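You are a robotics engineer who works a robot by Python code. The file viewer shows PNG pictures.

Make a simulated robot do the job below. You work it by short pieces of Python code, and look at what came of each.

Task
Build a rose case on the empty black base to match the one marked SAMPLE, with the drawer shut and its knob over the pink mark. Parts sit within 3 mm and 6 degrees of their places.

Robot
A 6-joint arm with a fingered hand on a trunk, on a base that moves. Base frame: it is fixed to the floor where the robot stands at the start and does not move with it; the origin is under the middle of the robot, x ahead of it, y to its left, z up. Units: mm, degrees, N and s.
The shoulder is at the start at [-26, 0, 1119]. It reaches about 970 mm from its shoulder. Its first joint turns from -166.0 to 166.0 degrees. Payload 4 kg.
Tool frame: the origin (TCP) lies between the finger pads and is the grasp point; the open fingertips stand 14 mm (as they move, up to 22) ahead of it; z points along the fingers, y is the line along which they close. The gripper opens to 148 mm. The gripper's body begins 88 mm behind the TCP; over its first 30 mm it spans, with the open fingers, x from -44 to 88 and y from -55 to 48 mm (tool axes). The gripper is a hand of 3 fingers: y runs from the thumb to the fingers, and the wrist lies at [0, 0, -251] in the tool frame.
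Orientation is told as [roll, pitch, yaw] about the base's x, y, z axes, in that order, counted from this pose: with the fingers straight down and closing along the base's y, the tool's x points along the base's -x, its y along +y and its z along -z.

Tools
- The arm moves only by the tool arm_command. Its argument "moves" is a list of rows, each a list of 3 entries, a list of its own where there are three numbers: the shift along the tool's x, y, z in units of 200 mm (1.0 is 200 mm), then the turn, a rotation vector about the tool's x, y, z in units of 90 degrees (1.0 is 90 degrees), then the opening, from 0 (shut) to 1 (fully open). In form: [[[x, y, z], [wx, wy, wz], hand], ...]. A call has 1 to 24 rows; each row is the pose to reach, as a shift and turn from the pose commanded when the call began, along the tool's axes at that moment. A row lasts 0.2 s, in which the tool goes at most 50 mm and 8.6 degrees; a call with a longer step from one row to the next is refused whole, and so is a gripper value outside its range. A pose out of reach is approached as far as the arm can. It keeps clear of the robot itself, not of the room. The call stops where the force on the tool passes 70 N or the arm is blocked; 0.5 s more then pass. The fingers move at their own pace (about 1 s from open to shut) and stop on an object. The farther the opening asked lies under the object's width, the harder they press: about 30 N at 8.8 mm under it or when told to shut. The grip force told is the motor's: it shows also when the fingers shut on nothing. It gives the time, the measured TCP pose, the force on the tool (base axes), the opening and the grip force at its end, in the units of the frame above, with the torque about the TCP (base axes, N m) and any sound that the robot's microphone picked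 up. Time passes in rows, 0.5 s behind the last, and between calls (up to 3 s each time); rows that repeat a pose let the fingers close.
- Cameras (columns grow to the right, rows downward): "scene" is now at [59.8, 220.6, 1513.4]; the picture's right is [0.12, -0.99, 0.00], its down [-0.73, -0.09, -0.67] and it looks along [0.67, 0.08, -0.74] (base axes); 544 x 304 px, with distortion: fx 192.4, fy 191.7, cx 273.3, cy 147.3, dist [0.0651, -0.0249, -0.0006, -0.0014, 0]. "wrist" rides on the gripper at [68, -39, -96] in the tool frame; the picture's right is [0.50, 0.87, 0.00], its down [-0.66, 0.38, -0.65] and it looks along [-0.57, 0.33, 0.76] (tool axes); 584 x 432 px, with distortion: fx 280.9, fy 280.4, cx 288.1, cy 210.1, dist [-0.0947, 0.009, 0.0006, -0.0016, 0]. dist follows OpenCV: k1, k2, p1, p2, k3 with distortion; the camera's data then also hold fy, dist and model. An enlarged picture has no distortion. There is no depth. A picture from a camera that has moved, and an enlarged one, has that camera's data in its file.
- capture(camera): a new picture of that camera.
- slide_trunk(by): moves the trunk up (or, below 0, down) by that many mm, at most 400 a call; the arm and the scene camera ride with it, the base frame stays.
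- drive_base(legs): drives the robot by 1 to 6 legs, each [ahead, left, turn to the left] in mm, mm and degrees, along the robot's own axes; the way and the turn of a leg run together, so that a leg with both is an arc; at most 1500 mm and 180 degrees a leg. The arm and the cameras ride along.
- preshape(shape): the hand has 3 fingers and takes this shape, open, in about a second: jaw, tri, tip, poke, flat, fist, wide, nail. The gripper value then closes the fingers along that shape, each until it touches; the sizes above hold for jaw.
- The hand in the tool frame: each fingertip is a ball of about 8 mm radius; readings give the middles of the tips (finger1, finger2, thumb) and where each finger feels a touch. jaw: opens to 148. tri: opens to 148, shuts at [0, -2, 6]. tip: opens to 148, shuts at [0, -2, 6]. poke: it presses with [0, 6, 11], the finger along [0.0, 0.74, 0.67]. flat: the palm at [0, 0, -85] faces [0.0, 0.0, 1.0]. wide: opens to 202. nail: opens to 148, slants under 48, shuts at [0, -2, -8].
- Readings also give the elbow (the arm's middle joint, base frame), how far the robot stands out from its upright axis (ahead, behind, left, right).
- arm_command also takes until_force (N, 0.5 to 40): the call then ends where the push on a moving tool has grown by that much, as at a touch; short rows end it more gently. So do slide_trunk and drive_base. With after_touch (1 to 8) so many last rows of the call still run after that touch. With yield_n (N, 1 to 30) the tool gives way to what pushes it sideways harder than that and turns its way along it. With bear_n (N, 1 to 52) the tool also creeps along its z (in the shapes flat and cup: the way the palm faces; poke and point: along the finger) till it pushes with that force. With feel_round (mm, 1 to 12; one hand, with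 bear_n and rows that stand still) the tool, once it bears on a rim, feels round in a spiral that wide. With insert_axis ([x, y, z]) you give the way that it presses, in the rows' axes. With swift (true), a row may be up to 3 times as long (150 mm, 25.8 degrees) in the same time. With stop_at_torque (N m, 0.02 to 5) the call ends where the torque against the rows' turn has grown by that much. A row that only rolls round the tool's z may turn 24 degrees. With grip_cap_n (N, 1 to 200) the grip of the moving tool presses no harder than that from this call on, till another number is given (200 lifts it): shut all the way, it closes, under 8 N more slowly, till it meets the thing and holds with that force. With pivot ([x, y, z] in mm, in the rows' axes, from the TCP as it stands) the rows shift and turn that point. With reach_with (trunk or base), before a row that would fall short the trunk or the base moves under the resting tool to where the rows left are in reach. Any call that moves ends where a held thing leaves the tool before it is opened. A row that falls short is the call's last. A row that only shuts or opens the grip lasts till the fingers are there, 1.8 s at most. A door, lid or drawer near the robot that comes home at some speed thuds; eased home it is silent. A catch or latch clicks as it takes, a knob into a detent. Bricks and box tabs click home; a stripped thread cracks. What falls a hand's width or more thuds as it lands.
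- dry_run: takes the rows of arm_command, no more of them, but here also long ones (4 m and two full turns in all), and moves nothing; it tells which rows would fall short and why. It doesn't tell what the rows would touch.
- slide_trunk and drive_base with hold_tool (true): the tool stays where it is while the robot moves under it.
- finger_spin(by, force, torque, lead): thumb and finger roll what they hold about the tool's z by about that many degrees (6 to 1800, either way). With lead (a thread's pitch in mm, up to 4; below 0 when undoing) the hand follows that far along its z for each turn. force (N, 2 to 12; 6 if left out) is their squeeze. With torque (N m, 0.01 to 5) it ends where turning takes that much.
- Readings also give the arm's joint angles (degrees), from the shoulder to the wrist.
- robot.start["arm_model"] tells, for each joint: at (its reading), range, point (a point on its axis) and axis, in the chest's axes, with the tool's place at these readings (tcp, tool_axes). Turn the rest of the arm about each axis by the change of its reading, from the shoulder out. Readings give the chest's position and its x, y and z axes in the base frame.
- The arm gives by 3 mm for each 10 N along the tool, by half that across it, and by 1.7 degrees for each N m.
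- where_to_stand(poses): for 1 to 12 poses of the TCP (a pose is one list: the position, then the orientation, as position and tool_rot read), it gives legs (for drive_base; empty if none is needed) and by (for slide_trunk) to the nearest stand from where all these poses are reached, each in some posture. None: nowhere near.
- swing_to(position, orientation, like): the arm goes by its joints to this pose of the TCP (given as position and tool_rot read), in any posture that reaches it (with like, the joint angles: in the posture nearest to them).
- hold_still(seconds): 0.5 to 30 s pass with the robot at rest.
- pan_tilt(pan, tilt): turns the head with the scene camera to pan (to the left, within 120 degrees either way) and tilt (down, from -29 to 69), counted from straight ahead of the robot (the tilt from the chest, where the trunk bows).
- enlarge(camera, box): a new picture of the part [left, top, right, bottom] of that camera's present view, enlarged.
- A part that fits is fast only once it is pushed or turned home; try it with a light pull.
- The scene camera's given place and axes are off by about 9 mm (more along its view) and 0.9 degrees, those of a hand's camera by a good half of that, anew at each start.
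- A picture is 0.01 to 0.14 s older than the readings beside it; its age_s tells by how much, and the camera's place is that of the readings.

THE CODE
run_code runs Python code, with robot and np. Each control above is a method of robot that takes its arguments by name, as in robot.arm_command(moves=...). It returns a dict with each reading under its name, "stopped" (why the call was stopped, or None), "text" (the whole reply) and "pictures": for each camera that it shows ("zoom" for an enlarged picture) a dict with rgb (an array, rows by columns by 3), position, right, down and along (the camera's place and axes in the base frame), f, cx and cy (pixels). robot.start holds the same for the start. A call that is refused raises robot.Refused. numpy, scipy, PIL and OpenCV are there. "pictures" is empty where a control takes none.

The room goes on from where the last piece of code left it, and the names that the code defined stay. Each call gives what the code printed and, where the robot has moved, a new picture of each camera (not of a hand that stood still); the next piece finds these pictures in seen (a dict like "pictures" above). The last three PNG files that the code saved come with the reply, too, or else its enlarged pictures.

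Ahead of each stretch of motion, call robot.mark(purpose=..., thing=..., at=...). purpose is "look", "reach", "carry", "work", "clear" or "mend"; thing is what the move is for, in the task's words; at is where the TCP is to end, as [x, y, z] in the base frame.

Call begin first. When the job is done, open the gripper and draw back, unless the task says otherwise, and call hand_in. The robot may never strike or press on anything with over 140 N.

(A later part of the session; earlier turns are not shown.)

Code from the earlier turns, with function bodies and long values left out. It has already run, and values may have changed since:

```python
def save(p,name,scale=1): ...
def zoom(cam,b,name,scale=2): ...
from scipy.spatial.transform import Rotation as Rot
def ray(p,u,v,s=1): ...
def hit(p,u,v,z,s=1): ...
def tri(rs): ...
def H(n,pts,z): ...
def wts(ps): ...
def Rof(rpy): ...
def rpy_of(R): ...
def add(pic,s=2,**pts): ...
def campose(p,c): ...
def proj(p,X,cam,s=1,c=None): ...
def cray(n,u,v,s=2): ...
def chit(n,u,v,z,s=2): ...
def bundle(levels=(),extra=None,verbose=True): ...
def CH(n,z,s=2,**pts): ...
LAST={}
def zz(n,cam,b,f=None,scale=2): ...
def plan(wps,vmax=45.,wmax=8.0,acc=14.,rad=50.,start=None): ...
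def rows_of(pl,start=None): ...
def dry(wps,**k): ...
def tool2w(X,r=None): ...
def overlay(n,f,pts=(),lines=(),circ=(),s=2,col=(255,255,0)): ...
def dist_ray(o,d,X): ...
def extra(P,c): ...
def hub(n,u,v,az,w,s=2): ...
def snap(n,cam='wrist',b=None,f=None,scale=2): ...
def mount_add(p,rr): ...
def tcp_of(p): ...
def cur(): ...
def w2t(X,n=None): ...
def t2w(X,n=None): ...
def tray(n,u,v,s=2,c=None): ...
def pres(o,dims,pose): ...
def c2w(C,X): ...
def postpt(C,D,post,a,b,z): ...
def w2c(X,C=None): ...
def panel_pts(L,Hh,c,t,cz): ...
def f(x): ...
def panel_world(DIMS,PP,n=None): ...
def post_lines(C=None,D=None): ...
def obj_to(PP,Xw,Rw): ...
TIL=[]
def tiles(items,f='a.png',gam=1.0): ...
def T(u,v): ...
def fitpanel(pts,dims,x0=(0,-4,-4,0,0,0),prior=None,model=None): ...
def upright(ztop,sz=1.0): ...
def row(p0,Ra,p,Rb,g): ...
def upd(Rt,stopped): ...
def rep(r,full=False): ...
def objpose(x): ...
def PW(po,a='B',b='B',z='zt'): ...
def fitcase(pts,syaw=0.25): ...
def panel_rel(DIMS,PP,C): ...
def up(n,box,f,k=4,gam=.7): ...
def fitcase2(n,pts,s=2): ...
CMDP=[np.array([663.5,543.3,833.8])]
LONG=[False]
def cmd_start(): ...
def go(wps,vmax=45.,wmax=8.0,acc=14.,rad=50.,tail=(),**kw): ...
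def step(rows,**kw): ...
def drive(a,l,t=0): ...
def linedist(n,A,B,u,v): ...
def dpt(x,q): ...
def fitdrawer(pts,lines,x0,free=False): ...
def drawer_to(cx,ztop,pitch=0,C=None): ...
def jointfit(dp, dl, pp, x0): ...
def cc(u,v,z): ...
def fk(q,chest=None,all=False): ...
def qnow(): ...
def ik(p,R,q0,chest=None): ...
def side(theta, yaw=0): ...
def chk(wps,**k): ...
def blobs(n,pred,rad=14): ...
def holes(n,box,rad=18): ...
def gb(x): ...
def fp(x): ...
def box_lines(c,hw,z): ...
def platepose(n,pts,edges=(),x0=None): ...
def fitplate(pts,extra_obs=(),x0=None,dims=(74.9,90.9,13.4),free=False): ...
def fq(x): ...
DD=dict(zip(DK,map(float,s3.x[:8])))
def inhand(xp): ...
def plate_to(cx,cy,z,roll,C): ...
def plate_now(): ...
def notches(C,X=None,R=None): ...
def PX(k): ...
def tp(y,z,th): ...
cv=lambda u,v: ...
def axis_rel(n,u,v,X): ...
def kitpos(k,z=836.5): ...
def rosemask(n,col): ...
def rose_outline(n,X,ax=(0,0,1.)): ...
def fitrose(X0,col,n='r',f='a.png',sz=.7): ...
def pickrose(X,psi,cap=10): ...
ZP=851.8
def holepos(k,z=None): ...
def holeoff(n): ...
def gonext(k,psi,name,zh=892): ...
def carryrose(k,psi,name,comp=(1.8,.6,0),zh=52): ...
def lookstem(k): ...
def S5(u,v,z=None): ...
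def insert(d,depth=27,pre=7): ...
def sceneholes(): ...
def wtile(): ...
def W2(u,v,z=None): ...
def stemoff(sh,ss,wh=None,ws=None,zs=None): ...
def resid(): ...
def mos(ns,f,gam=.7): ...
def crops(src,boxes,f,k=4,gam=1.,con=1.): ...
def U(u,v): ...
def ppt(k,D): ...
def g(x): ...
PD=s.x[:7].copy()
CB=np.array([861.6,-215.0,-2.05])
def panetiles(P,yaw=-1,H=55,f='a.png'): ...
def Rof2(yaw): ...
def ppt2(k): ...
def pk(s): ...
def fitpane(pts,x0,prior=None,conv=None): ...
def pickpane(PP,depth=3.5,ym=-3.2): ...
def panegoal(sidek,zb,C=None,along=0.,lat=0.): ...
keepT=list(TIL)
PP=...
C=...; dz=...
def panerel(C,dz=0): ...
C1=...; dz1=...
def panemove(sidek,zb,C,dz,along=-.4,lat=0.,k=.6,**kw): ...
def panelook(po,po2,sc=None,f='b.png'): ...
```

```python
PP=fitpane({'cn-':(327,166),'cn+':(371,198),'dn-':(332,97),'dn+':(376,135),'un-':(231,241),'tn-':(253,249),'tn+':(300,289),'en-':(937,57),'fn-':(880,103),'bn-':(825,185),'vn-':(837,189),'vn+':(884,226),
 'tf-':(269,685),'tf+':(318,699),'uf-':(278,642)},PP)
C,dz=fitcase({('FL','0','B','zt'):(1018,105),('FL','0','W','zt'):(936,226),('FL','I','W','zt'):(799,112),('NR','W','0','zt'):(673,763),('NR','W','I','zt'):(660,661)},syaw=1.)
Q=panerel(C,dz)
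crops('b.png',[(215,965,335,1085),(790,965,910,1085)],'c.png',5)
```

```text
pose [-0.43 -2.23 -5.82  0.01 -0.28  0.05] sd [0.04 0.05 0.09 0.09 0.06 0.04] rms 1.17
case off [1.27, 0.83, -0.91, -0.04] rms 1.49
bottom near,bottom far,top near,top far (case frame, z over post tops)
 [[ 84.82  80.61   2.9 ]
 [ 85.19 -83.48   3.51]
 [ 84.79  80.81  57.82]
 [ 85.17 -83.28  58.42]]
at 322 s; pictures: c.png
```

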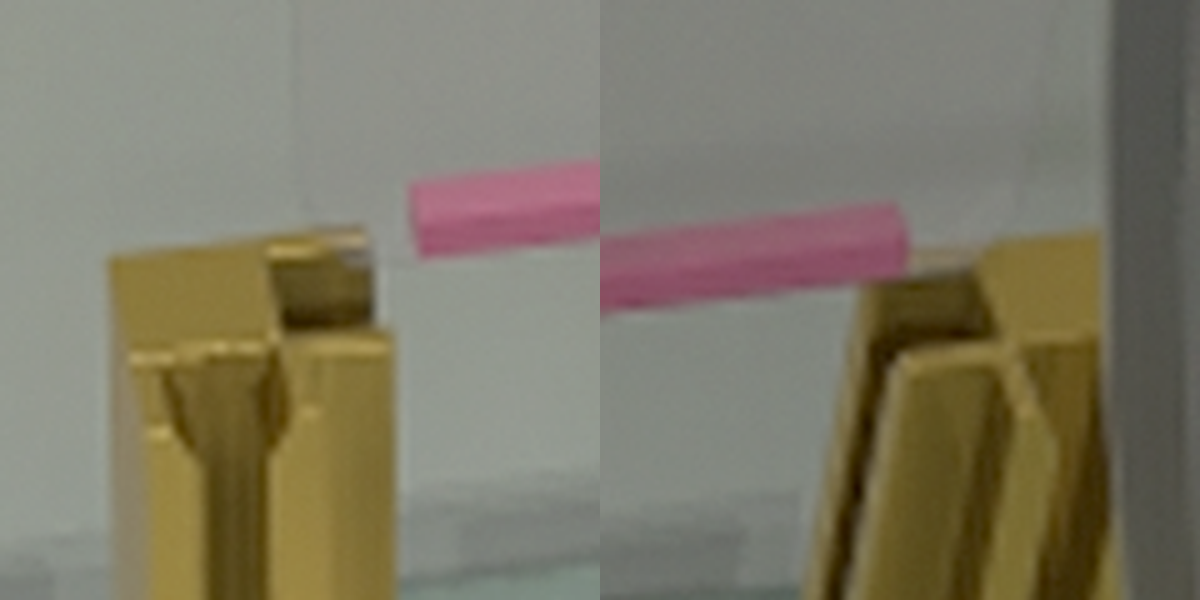

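```python
for nm,uv,po,k,puv in (('left',(418,258),'FL',('I','W'),(394,331)),('right',(909,275),'FR',('I','W'),(902,356))):
    a=chit(*T(*U(*puv)),DD['zt'])-postpt(CB,DD,po,*k,'zt')
    for z in (2,3,4): print(nm,z,w2c(chit(*T(*U(*uv)),DD['zt']+z)-a,CB))
def enter(dl,z0,depth=12,uf=2.5):
    d=Rof2(CB[2])@np.array([dl[0],dl[1],0.]);rows=[(d*.8+[0,0,-z0*.3],None),(d+[0,0,-z0*.7],None)];z=z0*.7
    while z<z0+depth: z+=2.5 if z<z0+5 else 4.;rows.append((d+[0,0,-z],None))
    return step(rows,until_force=uf)
e=(cur()[0]+np.array(LAST['position']))/2-CMDP[0];print(e)
enter((.8,1.05),3.,12)
panelook('FL','NR',('FL','FR'))
```

```text
left 2 [[ 84.51  74.07 909.95]]
left 3 [[ 83.41  74.25 910.95]]
left 4 [[ 82.31  74.44 911.95]]
right 2 [[ 85.44 -77.35 909.95]]
right 3 [[ 84.34 -76.9  910.95]]
right 4 [[ 83.24 -76.44 911.95]]
[ 0.45 -0.62  0.67]
t 323.9 tcp [ 951.43 -215.87  943.24] [0.04, -0.01, -91.89] | read [951.4, -217.3, 943.2] F [0.6, -1.5, -0.6] T [-0.03, 0.0, 0.04] w 2.5 ff 29.8 stop None 
  q [1.2, 62.1, 0.0, 29.2, 0.2, 80.7, 0.5] tips [[5.7, 3.9, 4.9], [-4.8, 4.3, 5.2], [0.3, -9.3, 5.4]] {'touch': [None, None, [0.1, -4.2, 5.4]]}
at 324 s; pictures: scene, wrist, b.png
```

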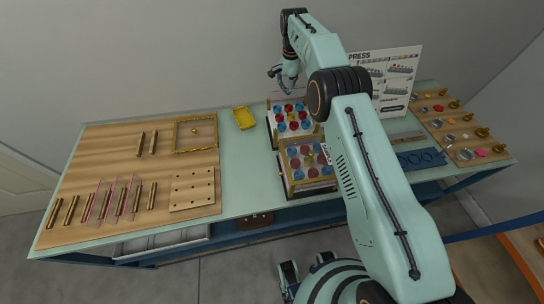

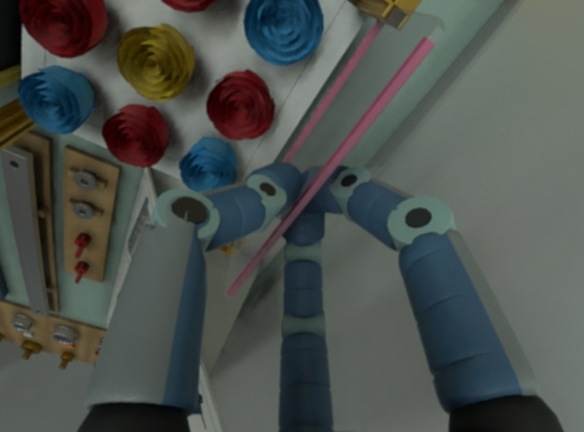

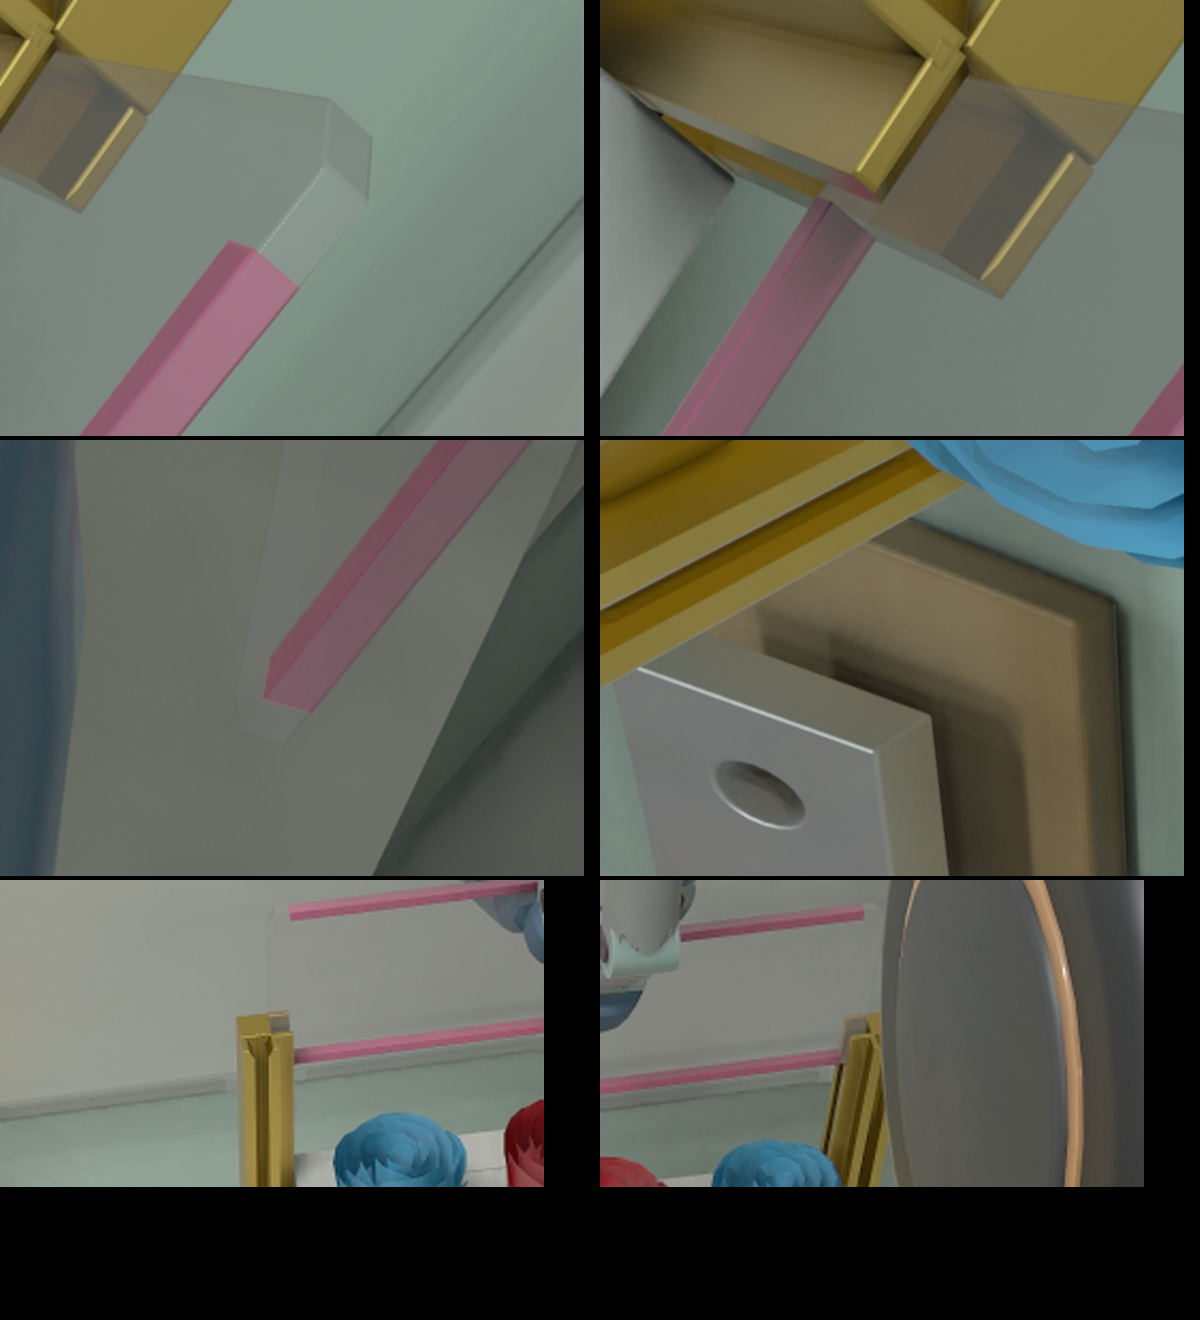

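```python
def seat(dl=(0,0),uf=5,extra=3):
    p=cur()[0];D=p[2]-(ZP+PD[1]+PP[2])+extra;d=np.r_[dl,0.]
    zs=list(np.arange(5,D-6,5.))+[D-6,D-4,D-2,D]
    return step([(d*min(1,z/8)+[0,0,-z],None) for z in zs],until_force=uf)
seat((0,-.4));print(cur()[0][2]-(ZP+PD[1]+PP[2]))
panelook('FL','FR',('FL','FR'))
```

```text
t 326.9 tcp [ 951.88 -217.75  900.44] [0.03, 0.07, -91.91] | read [951.8, -218.3, 899.3] F [0.5, 0.2, 0.6] T [0.02, -0.01, -0.03] w 2.5 ff 29.7 stop stopped in row 11: the force on the tool changed by as much as was asked; the commanded pose now lies on the row's line, as far along as the tool got 
  q [1.3, 64.4, 0.0, 31.6, 0.3, 76.1, 0.4] tips [[5.7, 3.9, 4.9], [-4.8, 4.3, 5.2], [0.3, -9.3, 5.4]] {'touch': [None, None, [-0.7, -3.9, 4.9]]}
-0.46234918630887023
at 327 s; pictures: scene, wrist, b.png
```

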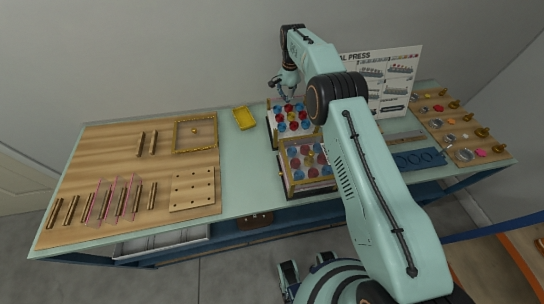

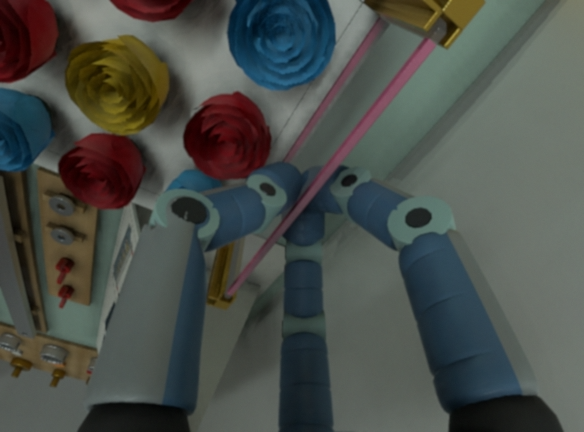

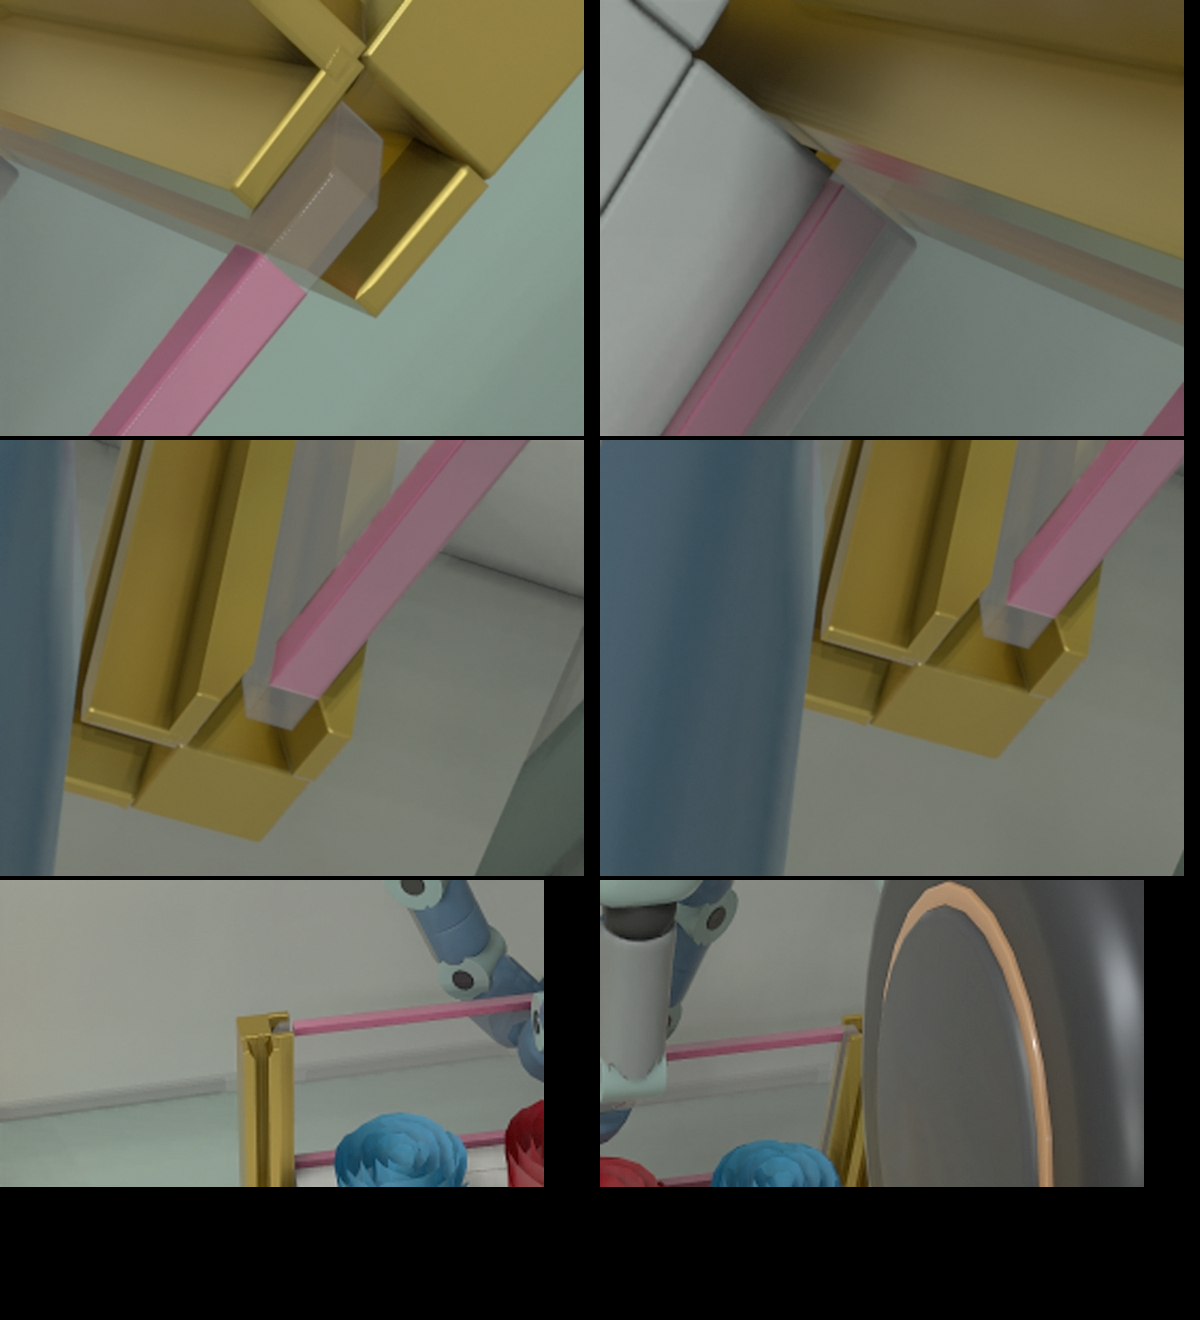

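```python
p=cur()[0]
robot.mark(purpose='clear',thing='clear pane (far side)',at=(p+[0,0,24]).round().tolist())
step([([0,0,0],20),([0,0,6],22),([-.5,0,24],26)])
robot.mark(purpose='reach',thing='clear pane (right side)',at=[662,398,839])
p=cur()[0]
wps=[(p+[-4,0,36],None,None),([860,-60,965],[0,0,-55],30),([690,160,930],[0,0,-1],None),([662,188,886],None,None)]
if chk(wps,rad=40):
    go(wps,rad=40)
    tiles([('s1','scene',np.r_[CB[:2],870],40)],'c.png',.8)
    drive(0,210)
    panetiles([662,394.5,842])
```

```text
t 328.6 tcp [ 952.81 -218.86  923.54] [0.11, -0.05, -91.92] | read [953.0, -219.7, 923.5] F [-0.5, -0.3, -0.9] T [0.02, 0.02, 0.01] w 26.2 ff 0.0 stop None 
  q [1.4, 63.5, 0.0, 29.6, 0.3, 78.9, 0.3] tips [[18.4, 10.5, 5.4], [-17.7, 9.7, 5.7], [0.9, -20.8, 5.5]] {}
16 rows; min [-43.14  35.99  29.91  -7.48  46.53 -44.42] max [ 1.37 62.12 87.15  0.14 80.01  0.41] end [-43.14  40.75  87.15  -7.48  46.53 -41.1 ] err 0.0 maxstep [ 4.02  5.81 11.18  0.68  5.35  4.76]
t 332.2 tcp [658.54 187.6  886.39] [-0.0, -0.25, -1.09] | read [660.5, 188.1, 885.9] F [0.0, 0.2, -1.5] T [0.02, 0.01, 0.03] w 29.8 ff 0.0 stop None 
  q [-43.4, 40.5, 0.0, 87.8, -7.8, 45.9, -40.5] tips [[18.2, 10.5, 6.5], [-19.1, 10.8, 5.9], [0.0, -22.9, 5.7]] {}
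  err [-3.46 -0.4   0.39]
t 334.8 tcp [656.45 403.1  886.65] [0.16, -0.21, -0.9] | read [656.9, 402.7, 887.3] F [0.2, -0.6, 0.7] T [0.05, 0.0, 0.02] w 29.8 ff 0.1 stop None 
  q [-43.4, 40.5, 0.0, 87.9, -7.7, 45.9, -40.5] tips [[18.2, 10.5, 6.5], [-19.1, 10.8, 5.9], [0.0, -22.9, 5.7]] {}
[266.2, 12.4, 0.2] [209.8, 12.6, 1124.2] [0.9904, 0.0025, -0.1382]
at 335 s; pictures: scene, wrist, c.png, a.png
```

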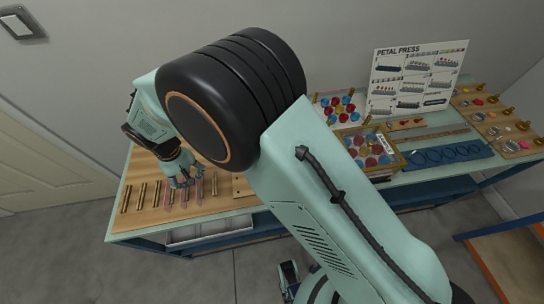

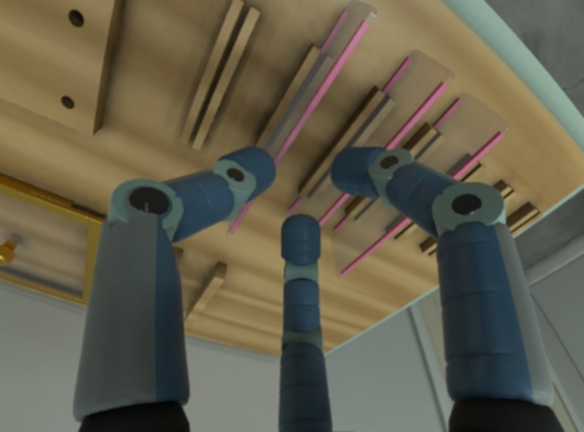

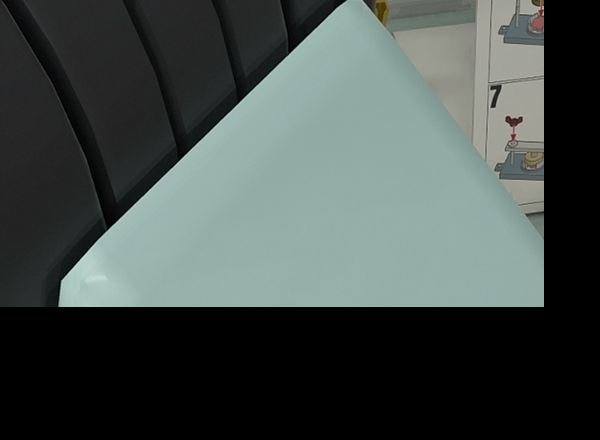

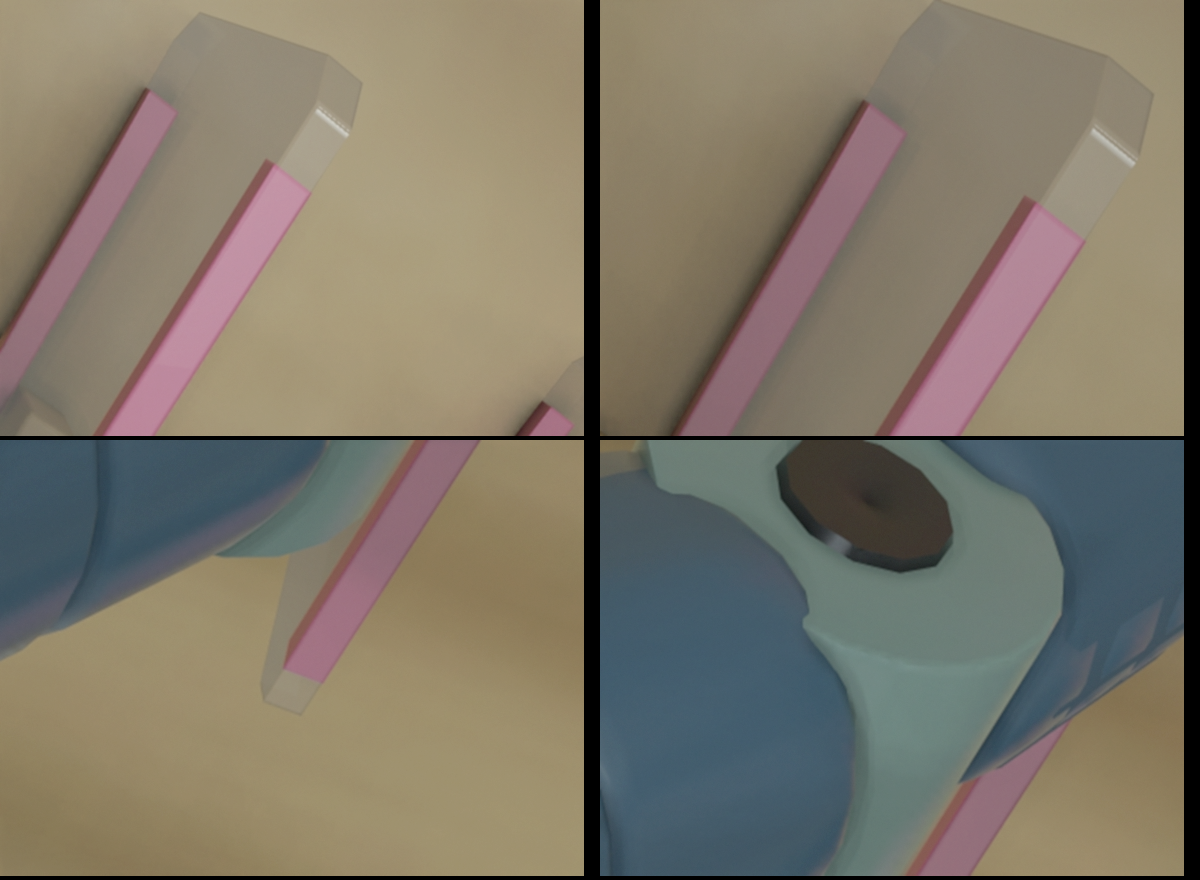

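```python
PP=fitpane({'cn-':(1093,126),'cn+':(1137,160),'dn-':(1108,56),'dn+':(1154,95),'en-':(935,1),'un-':(1026,197),'tn-':(1040,204),'tn+':(1085,242),'bn-':(864,101),'vn+':(906,134),
 'tf-':(283,667),'tf+':(323,682),'cf-':(264,700),'cf+':(301,715)},[-5,-8,44,0,0,0],upright(842.5,1.5))
Xw,Rw=objpose(PP);print(Xw,rpy_of(Rw))
assert np.linalg.norm(Xw-[662,394.5,842.5])<6
pickpane(PP,depth=3.,ym=-2.8)
panetiles(objpose(PP*0+[0,-3.2,-3.5,0,0,0])[0])
```

```text
pose [-5.3  -8.06 44.31  0.16  0.24  0.03] sd [0.03 0.05 0.11 0.09 0.07 0.03] rms 1.15
[661.79 395.08 842.34] [-0.    0.03 -0.93]
t 337.4 tcp [660.01 398.34 839.23] [0.11, -0.22, -0.8] | read [661.3, 398.0, 839.7] F [-0.4, -0.7, -0.5] T [-0.02, -0.01, 0.0] w 1.1 ff 30.3 stop None 
  q [-42.3, 45.1, 0.0, 88.0, -8.2, 41.1, -40.7] tips [[7.2, 4.7, 5.6], [-6.3, 4.3, 6.7], [0.5, -11.5, 6.6]] {'touch': [[4.6, 1.3, 6.1], [-2.7, 1.0, 6.0], [0.0, -4.9, 6.5]]}
  err [-1.83  0.45 -0.11]
at 337 s; pictures: scene, wrist, a.png
```

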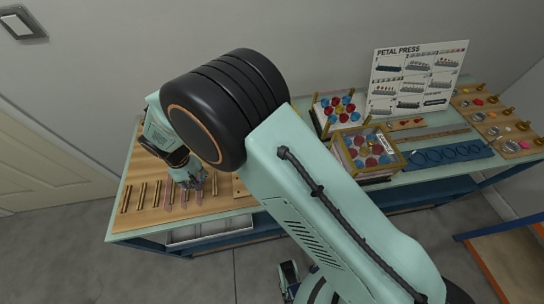

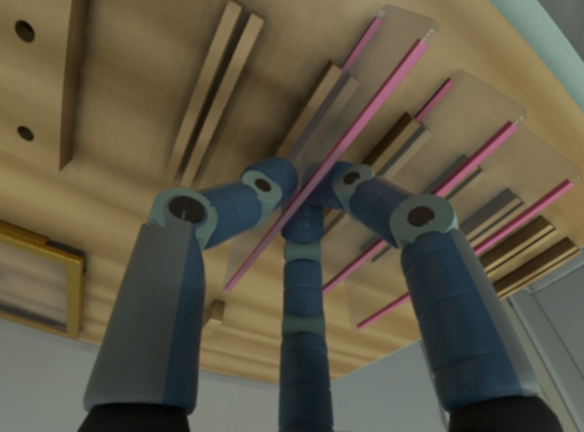

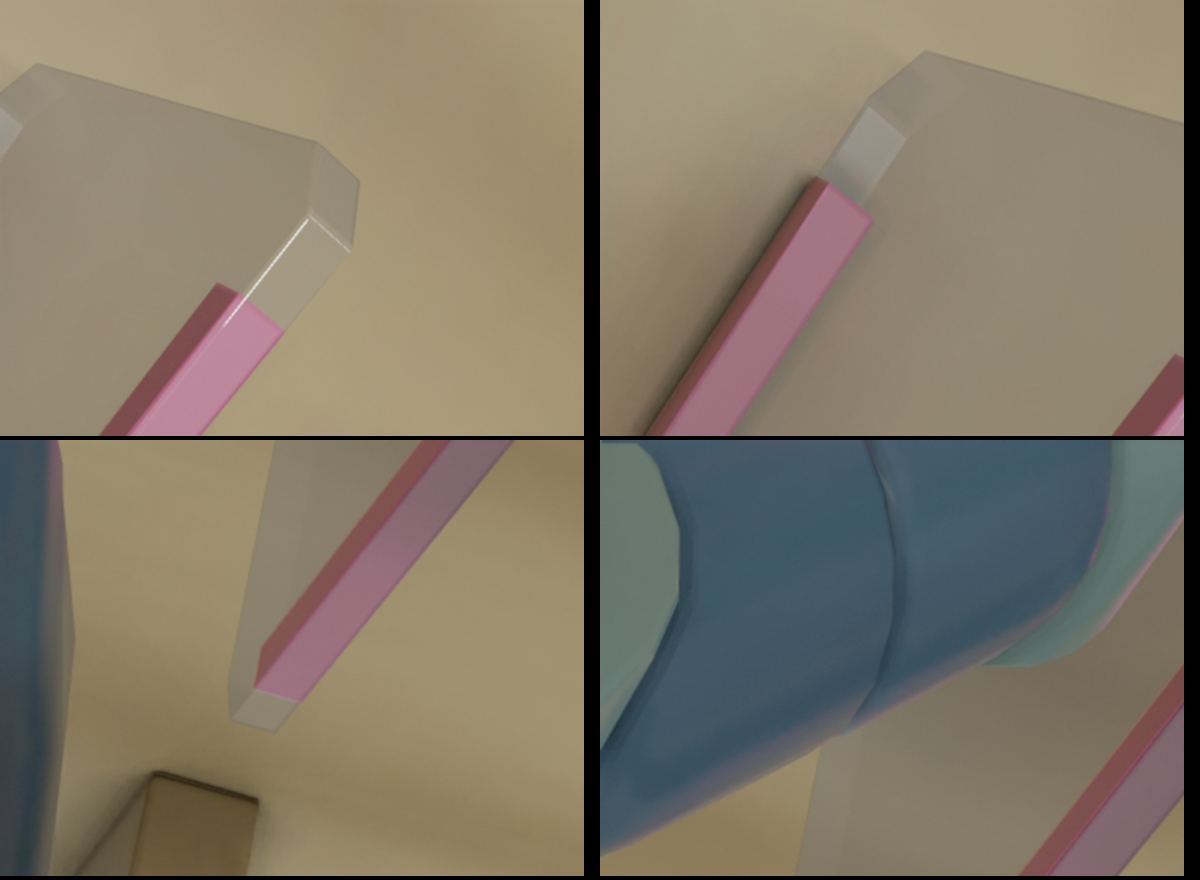

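```python
PP=fitpane({'cn-':(311,214),'cn+':(351,250),'dn-':(317,142),'dn+':(360,181),'en-':(926,51),'fn-':(868,102),'un-':(217,283),'tn-':(240,292),'tn+':(284,332),'bn-':(818,177),'vn+':(873,222),
 'tf-':(254,687),'tf+':(299,702),'cf-':(231,719),'cf+':(275,732)},[0,-3,-4,0,0,0],upright(842.5,1.5))
PP=PP+[0,.6,-.7,0,0,0];PP[3]=0
pg,Rg=panegoal('R',DD['zt']+6,along=-.4);print(pg,rpy_of(Rg))
p=cur()[0]
wps=[(np.r_[p[:2],918],None,None),([790,100,980],None,None),([pg[0]-2,pg[1]+22,984],Rg,None),(pg,None,None)]
if chk(wps,rad=32):
    robot.mark(purpose='carry',thing='clear pane (right side)',at=(pg-[0,0,62]).round().tolist())
    go(wps,rad=32)
    panelook('NR','FL',('NR','FR'))
```

```text
pose [-1.79 -3.39 -3.92  0.5   0.48  0.3 ] sd [0.04 0.06 0.09 0.09 0.07 0.04] rms 1.2
[ 857.26 -298.02  964.23] [-0.   -0.48 -1.75]
21 rows; min [ -42.9    27.86   44.52   -8.09   42.32 -116.52] max [ 27.59  53.68  94.51   4.03  74.36 -40.7 ] end [  27.59   53.68   44.52    4.03   74.36 -116.52] err 0.0 maxstep [4.66 4.79 9.08 0.88 4.43 5.25]
t 342.0 tcp [ 856.17 -299.83  965.22] [0.34, -0.33, -1.83] | read [855.9, -300.0, 964.7] F [-0.9, -0.1, 0.6] T [0.02, -0.04, -0.03] w 1.3 ff 30.7 stop None 
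  q [27.9, 54.3, 0.0, 43.2, 4.2, 75.4, -116.8] tips [[3.8, 4.3, 5.1], [-6.2, 3.9, 5.5], [0.1, -9.0, 5.4]] {'touch': [None, None, [-0.3, -3.4, 5.9]]}
  err [-1.09 -1.81  0.98]
at 342 s; pictures: scene, wrist, b.png
```

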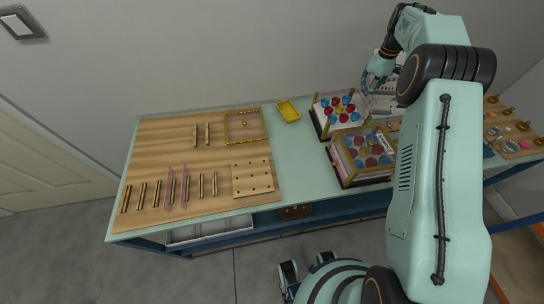

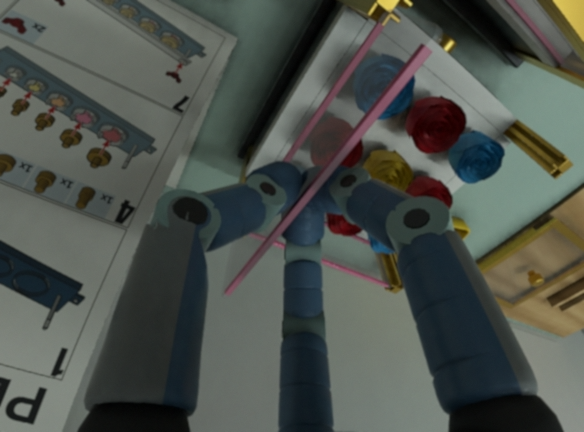

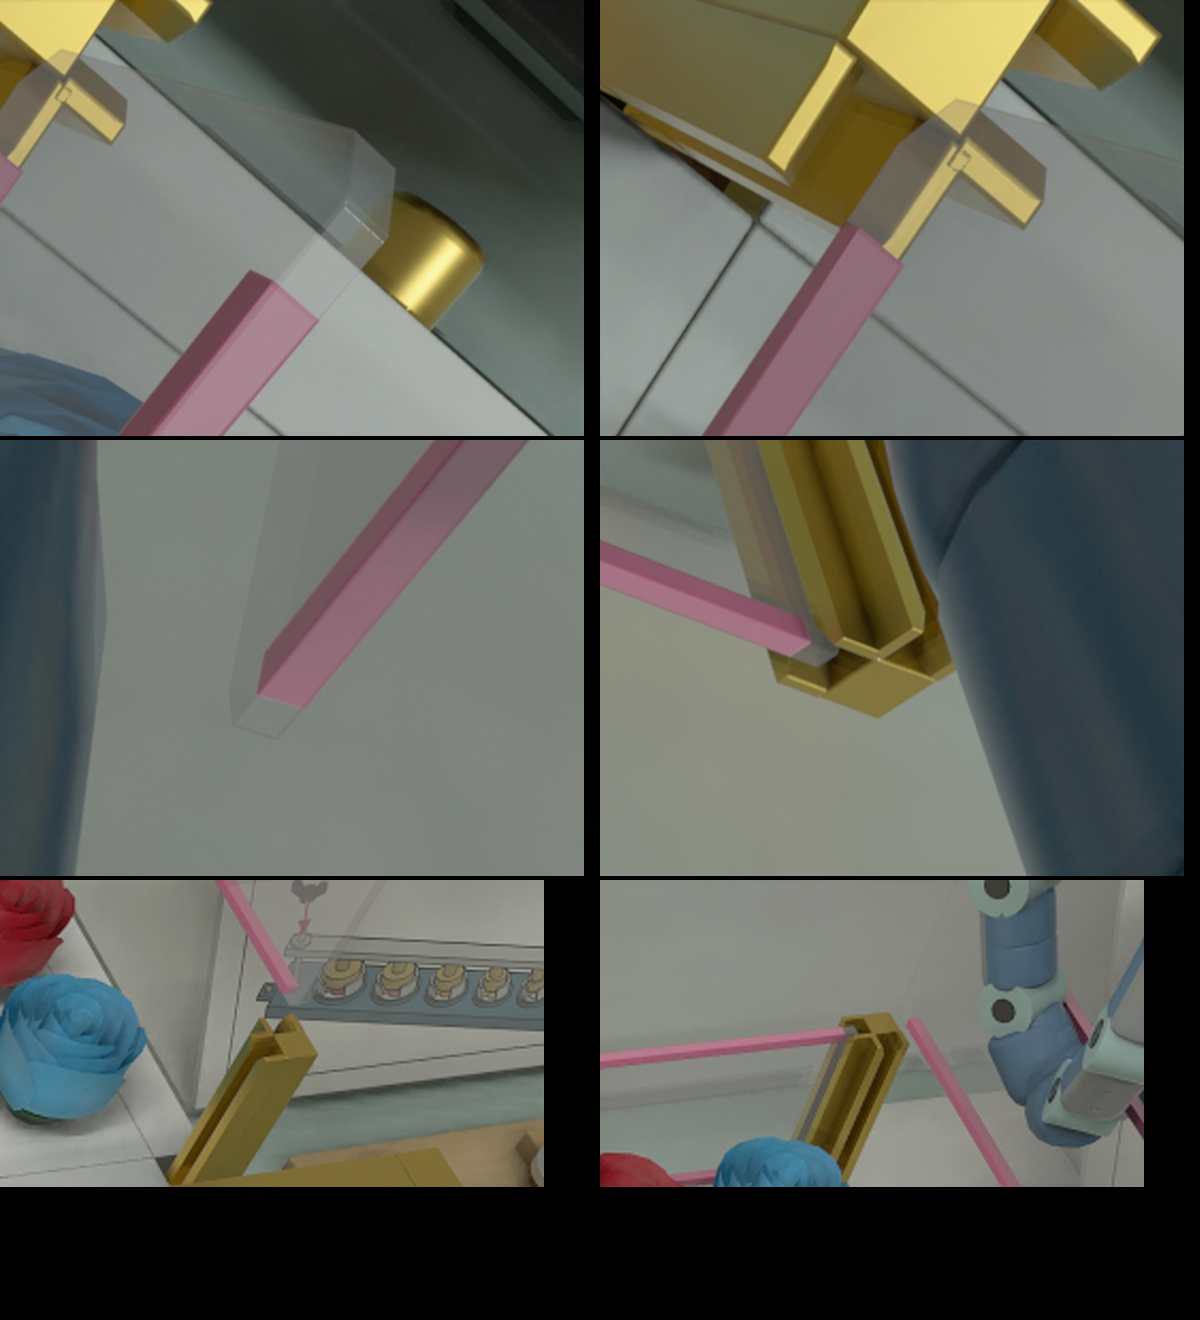

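```python
PP=fitpane({'cn-':(347,201),'dn-':(354,130),'dn+':(396,170),'un-':(251,270),'tn-':(274,282),'tn+':(319,321),'en-':(955,99),'fn-':(897,148),'bn-':(848,222),'vn-':(858,226),'vn+':(903,265),
 'tf-':(258,692),'tf+':(304,708),'uf-':(265,652),'cf-':(233,724),'cf+':(279,738)},PP)
C,dz=fitcase({('NR','B','0','zt'):(840,37),('NR','B','B','zt'):(962,134),('NR','W','0','zt'):(767,157),('NR','I','W','zt'):(1025,226),('NR','0','W','zt'):(1163,37),('FL','B','B','zt'):(879,659),('FL','0','0','zt'):(878,718),('FL','0','W','zt'):(778,681),('FL','I','W','zt'):(839,636),('FL','W','I','zt'):(917,629)},syaw=1.)
Q=panerel(C,dz)
C1,dz1=fitcase({('NR','B','0','zt'):(840,37),('NR','B','B','zt'):(962,134),('NR','W','0','zt'):(767,157),('NR','I','W','zt'):(1025,226),('NR','0','W','zt'):(1163,37)});Q1=panerel(C1,dz1)
```

```text
pose [-2.34 -2.39 -5.44  0.15 -0.05  0.75] sd [0.04 0.05 0.08 0.09 0.06 0.04] rms 1.09
case off [0.28, -1.3, 0.83, 0.02] rms 1.52
bottom near,bottom far,top near,top far (case frame, z over post tops)
 [[-82.11 -85.13   6.44]
 [ 81.97 -86.69   7.5 ]
 [-82.46 -85.31  61.35]
 [ 81.62 -86.86  62.41]]
case off [0.39, -1.72, 2.22, 0.01] rms 1.38
bottom near,bottom far,top near,top far (case frame, z over post tops)
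 [[-82.23 -84.73   5.05]
 [ 81.85 -86.27   6.1 ]
 [-82.58 -84.9   59.96]
 [ 81.5  -86.45  61.02]]
at 342 s; pictures: none, as the robot has not moved
```

```python
panemove('R',2.5,(C+C1)/2,(dz+dz1)/2)
panelook('NR','FL',('NR','FR'))
```

```text
d [ 0.09 -1.23 -3.33] w [-0.17  0.38  0.54] e [-1.23 -1.9   0.73]
t 342.6 tcp [ 856.5  -299.84  961.08] [-0.21, -0.19, -1.32] | read [855.1, -299.9, 960.4] F [0.3, -0.1, 0.5] T [-0.02, 0.03, -0.01] w 1.3 ff 30.0 stop None 
  q [27.7, 54.3, 0.0, 43.8, 3.7, 74.5, -117.0] tips [[3.8, 4.3, 5.1], [-6.2, 3.9, 5.5], [0.1, -9.0, 5.4]] {'touch': [None, None, [0.5, -3.6, 5.4]]}
at 343 s; pictures: scene, wrist, b.png
```

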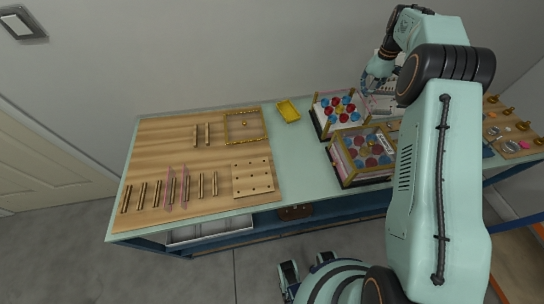

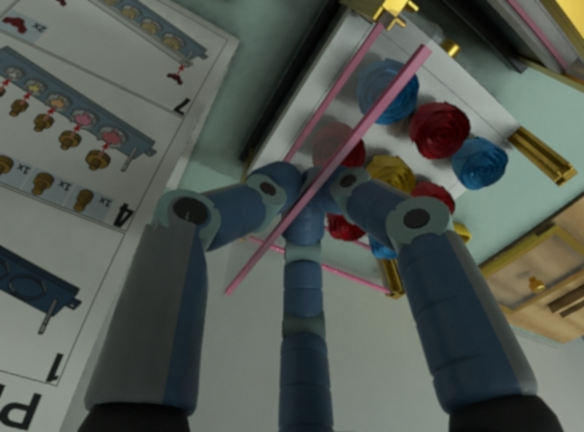

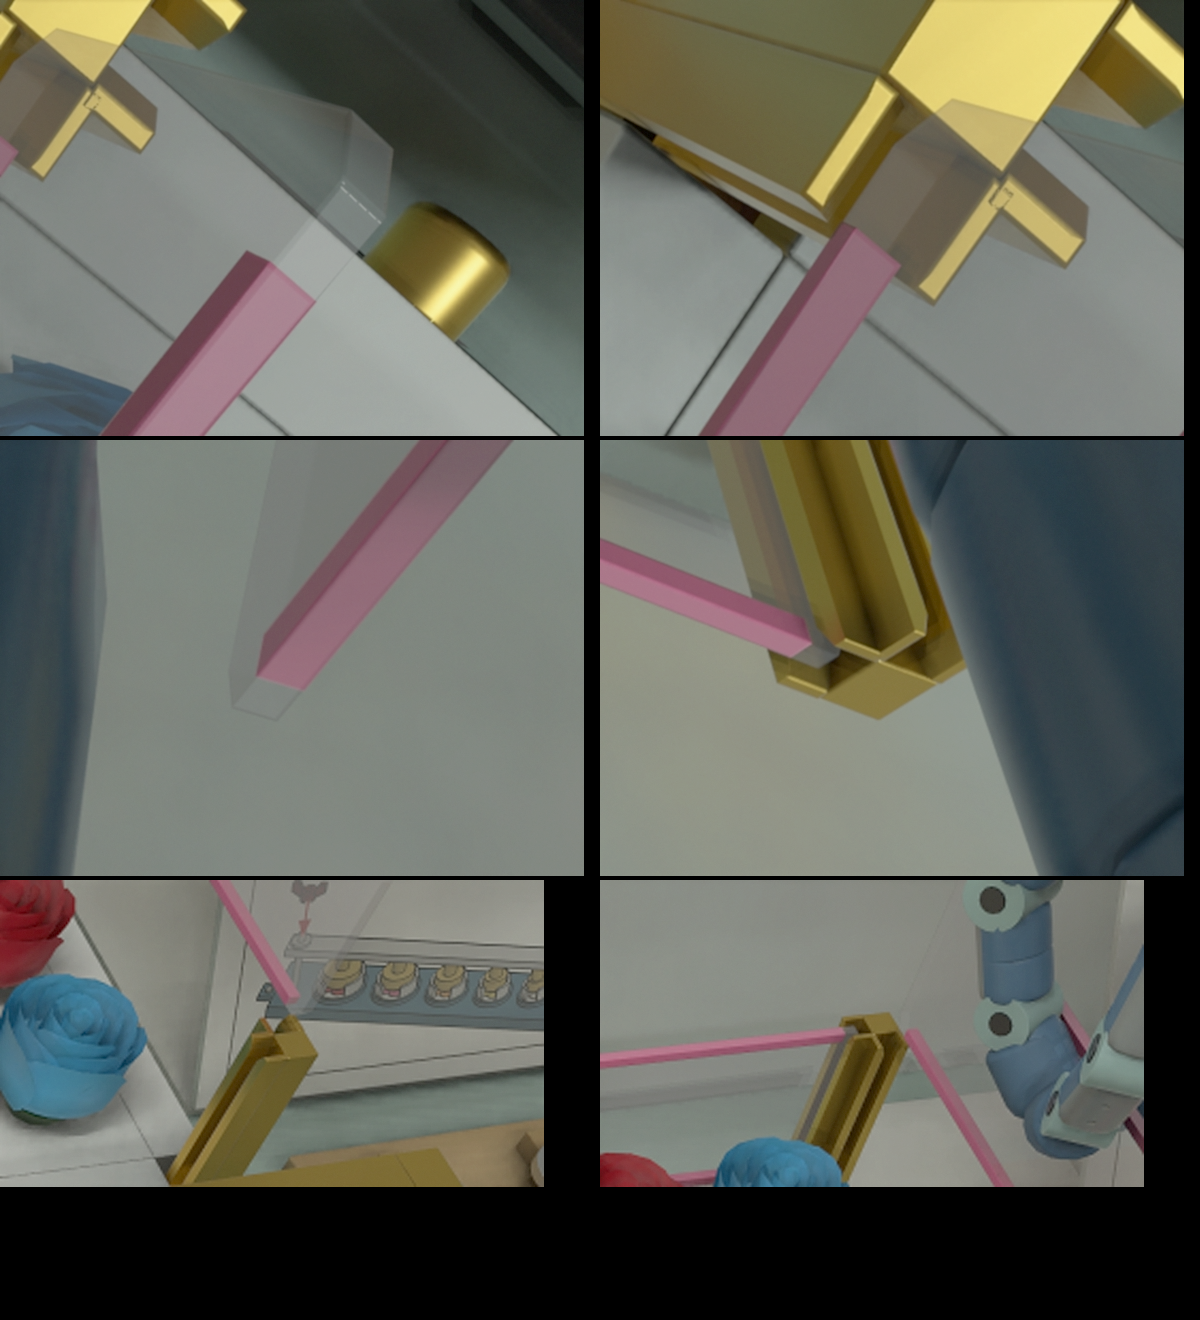

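```python
PP=fitpane({'cn-':(343,182),'dn-':(351,110),'dn+':(393,151),'un-':(247,250),'tn-':(270,262),'tn+':(316,302),'en-':(952,99),'fn-':(894,148),'bn-':(845,223),'vn-':(855,227),'vn+':(900,265),
 'tf-':(257,674),'tf+':(303,689),'uf-':(264,634),'cf-':(232,706),'cf+':(278,720)},PP)
pn={('NR','B','0','zt'):(882,72),('NR','B','B','zt'):(1004,173),('NR','W','0','zt'):(804,195),('NR','I','W','zt'):(1067,267),('NR','W','I','zt'):(935,305),('NR','0','B','zt'):(1126,3)}
C,dz=fitcase({**pn,('FL','B','B','zt'):(881,660),('FL','0','0','zt'):(879,720),('FL','0','W','zt'):(777,682),('FL','I','W','zt'):(839,638),('FL','W','I','zt'):(920,630)},syaw=1.)
Q=panerel(C,dz)
C1,dz1=fitcase(pn);Q1=panerel(C1,dz1)
crops('b.png',[(230,960,350,1080),(820,970,940,1090)],'c.png',5)
```

```text
pose [-2.35 -2.42 -5.44  0.07 -0.02  0.75] sd [0.04 0.05 0.08 0.08 0.06 0.04] rms 1.1
case off [0.84, -0.27, 0.51, -0.0] rms 1.57
bottom near,bottom far,top near,top far (case frame, z over post tops)
 [[-82.39 -87.33   2.85]
 [ 81.71 -87.41   3.48]
 [-82.6  -87.06  57.76]
 [ 81.5  -87.14  58.39]]
case off [1.08, -0.91, 2.21, -0.07] rms 1.16
bottom near,bottom far,top near,top far (case frame, z over post tops)
 [[-82.55 -86.79   1.15]
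 [ 81.55 -86.68   1.78]
 [-82.76 -86.52  56.07]
 [ 81.34 -86.41  56.7 ]]
at 343 s; pictures: c.png
```

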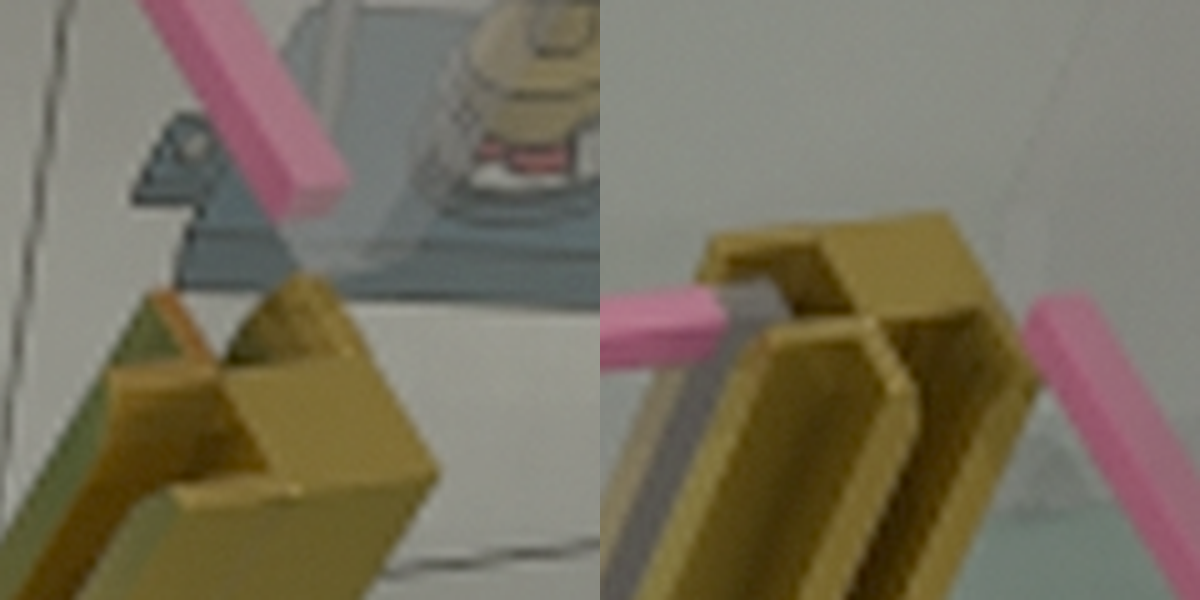

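```python
for nm,uv,po,k,puv,dzz in (('near',(281,222),'NR',('B','B'),(218,368),0),('far',(1040,298),'FR',('B','B'),(868,320),2.9)):
    a=chit(*T(*U(*puv)),DD['zt'])-postpt(CB,DD,po,*k,'zt')
    for z in (1,2,3,4,5): print(nm,z,w2c(chit(*T(*U(*uv)),DD['zt']+z+dzz)-a,CB)-[0,1.58,0])
e=(cur()[0]+np.array(LAST['position']))/2-CMDP[0];print(e)
```

```text
near 1 [[-73.54 -90.96 908.95]]
near 2 [[-74.38 -90.11 909.95]]
near 3 [[-75.21 -89.26 910.95]]
near 4 [[-76.05 -88.41 911.95]]
near 5 [[-76.88 -87.56 912.95]]
far 1 [[ 78.1  -91.36 911.85]]
far 2 [[ 77.   -90.51 912.85]]
far 3 [[ 75.89 -89.65 913.85]]
far 4 [[ 74.78 -88.8  914.85]]
far 5 [[ 73.67 -87.94 915.85]]
[-1.2  -0.04 -0.48]
at 343 s; pictures: none, as the robot has not moved
```

```python
enter((.65,1.5),3.5,12)
panelook('NR','FL',('NR','FR'))
```

```text
t 344.4 tcp [ 856.31 -298.49  942.34] [-0.28, -0.37, -1.35] | read [856.1, -298.2, 942.0] F [0.9, 1.1, -0.7] T [-0.04, 0.03, 0.0] w 1.3 ff 30.0 stop None 
  q [27.4, 54.9, 0.0, 45.6, 3.7, 72.1, -116.8] tips [[3.8, 4.3, 5.1], [-6.2, 3.9, 5.5], [0.1, -9.0, 5.4]] {'touch': [None, None, [0.4, -4.9, 4.8]]}
at 344 s; pictures: scene, wrist, b.png
```

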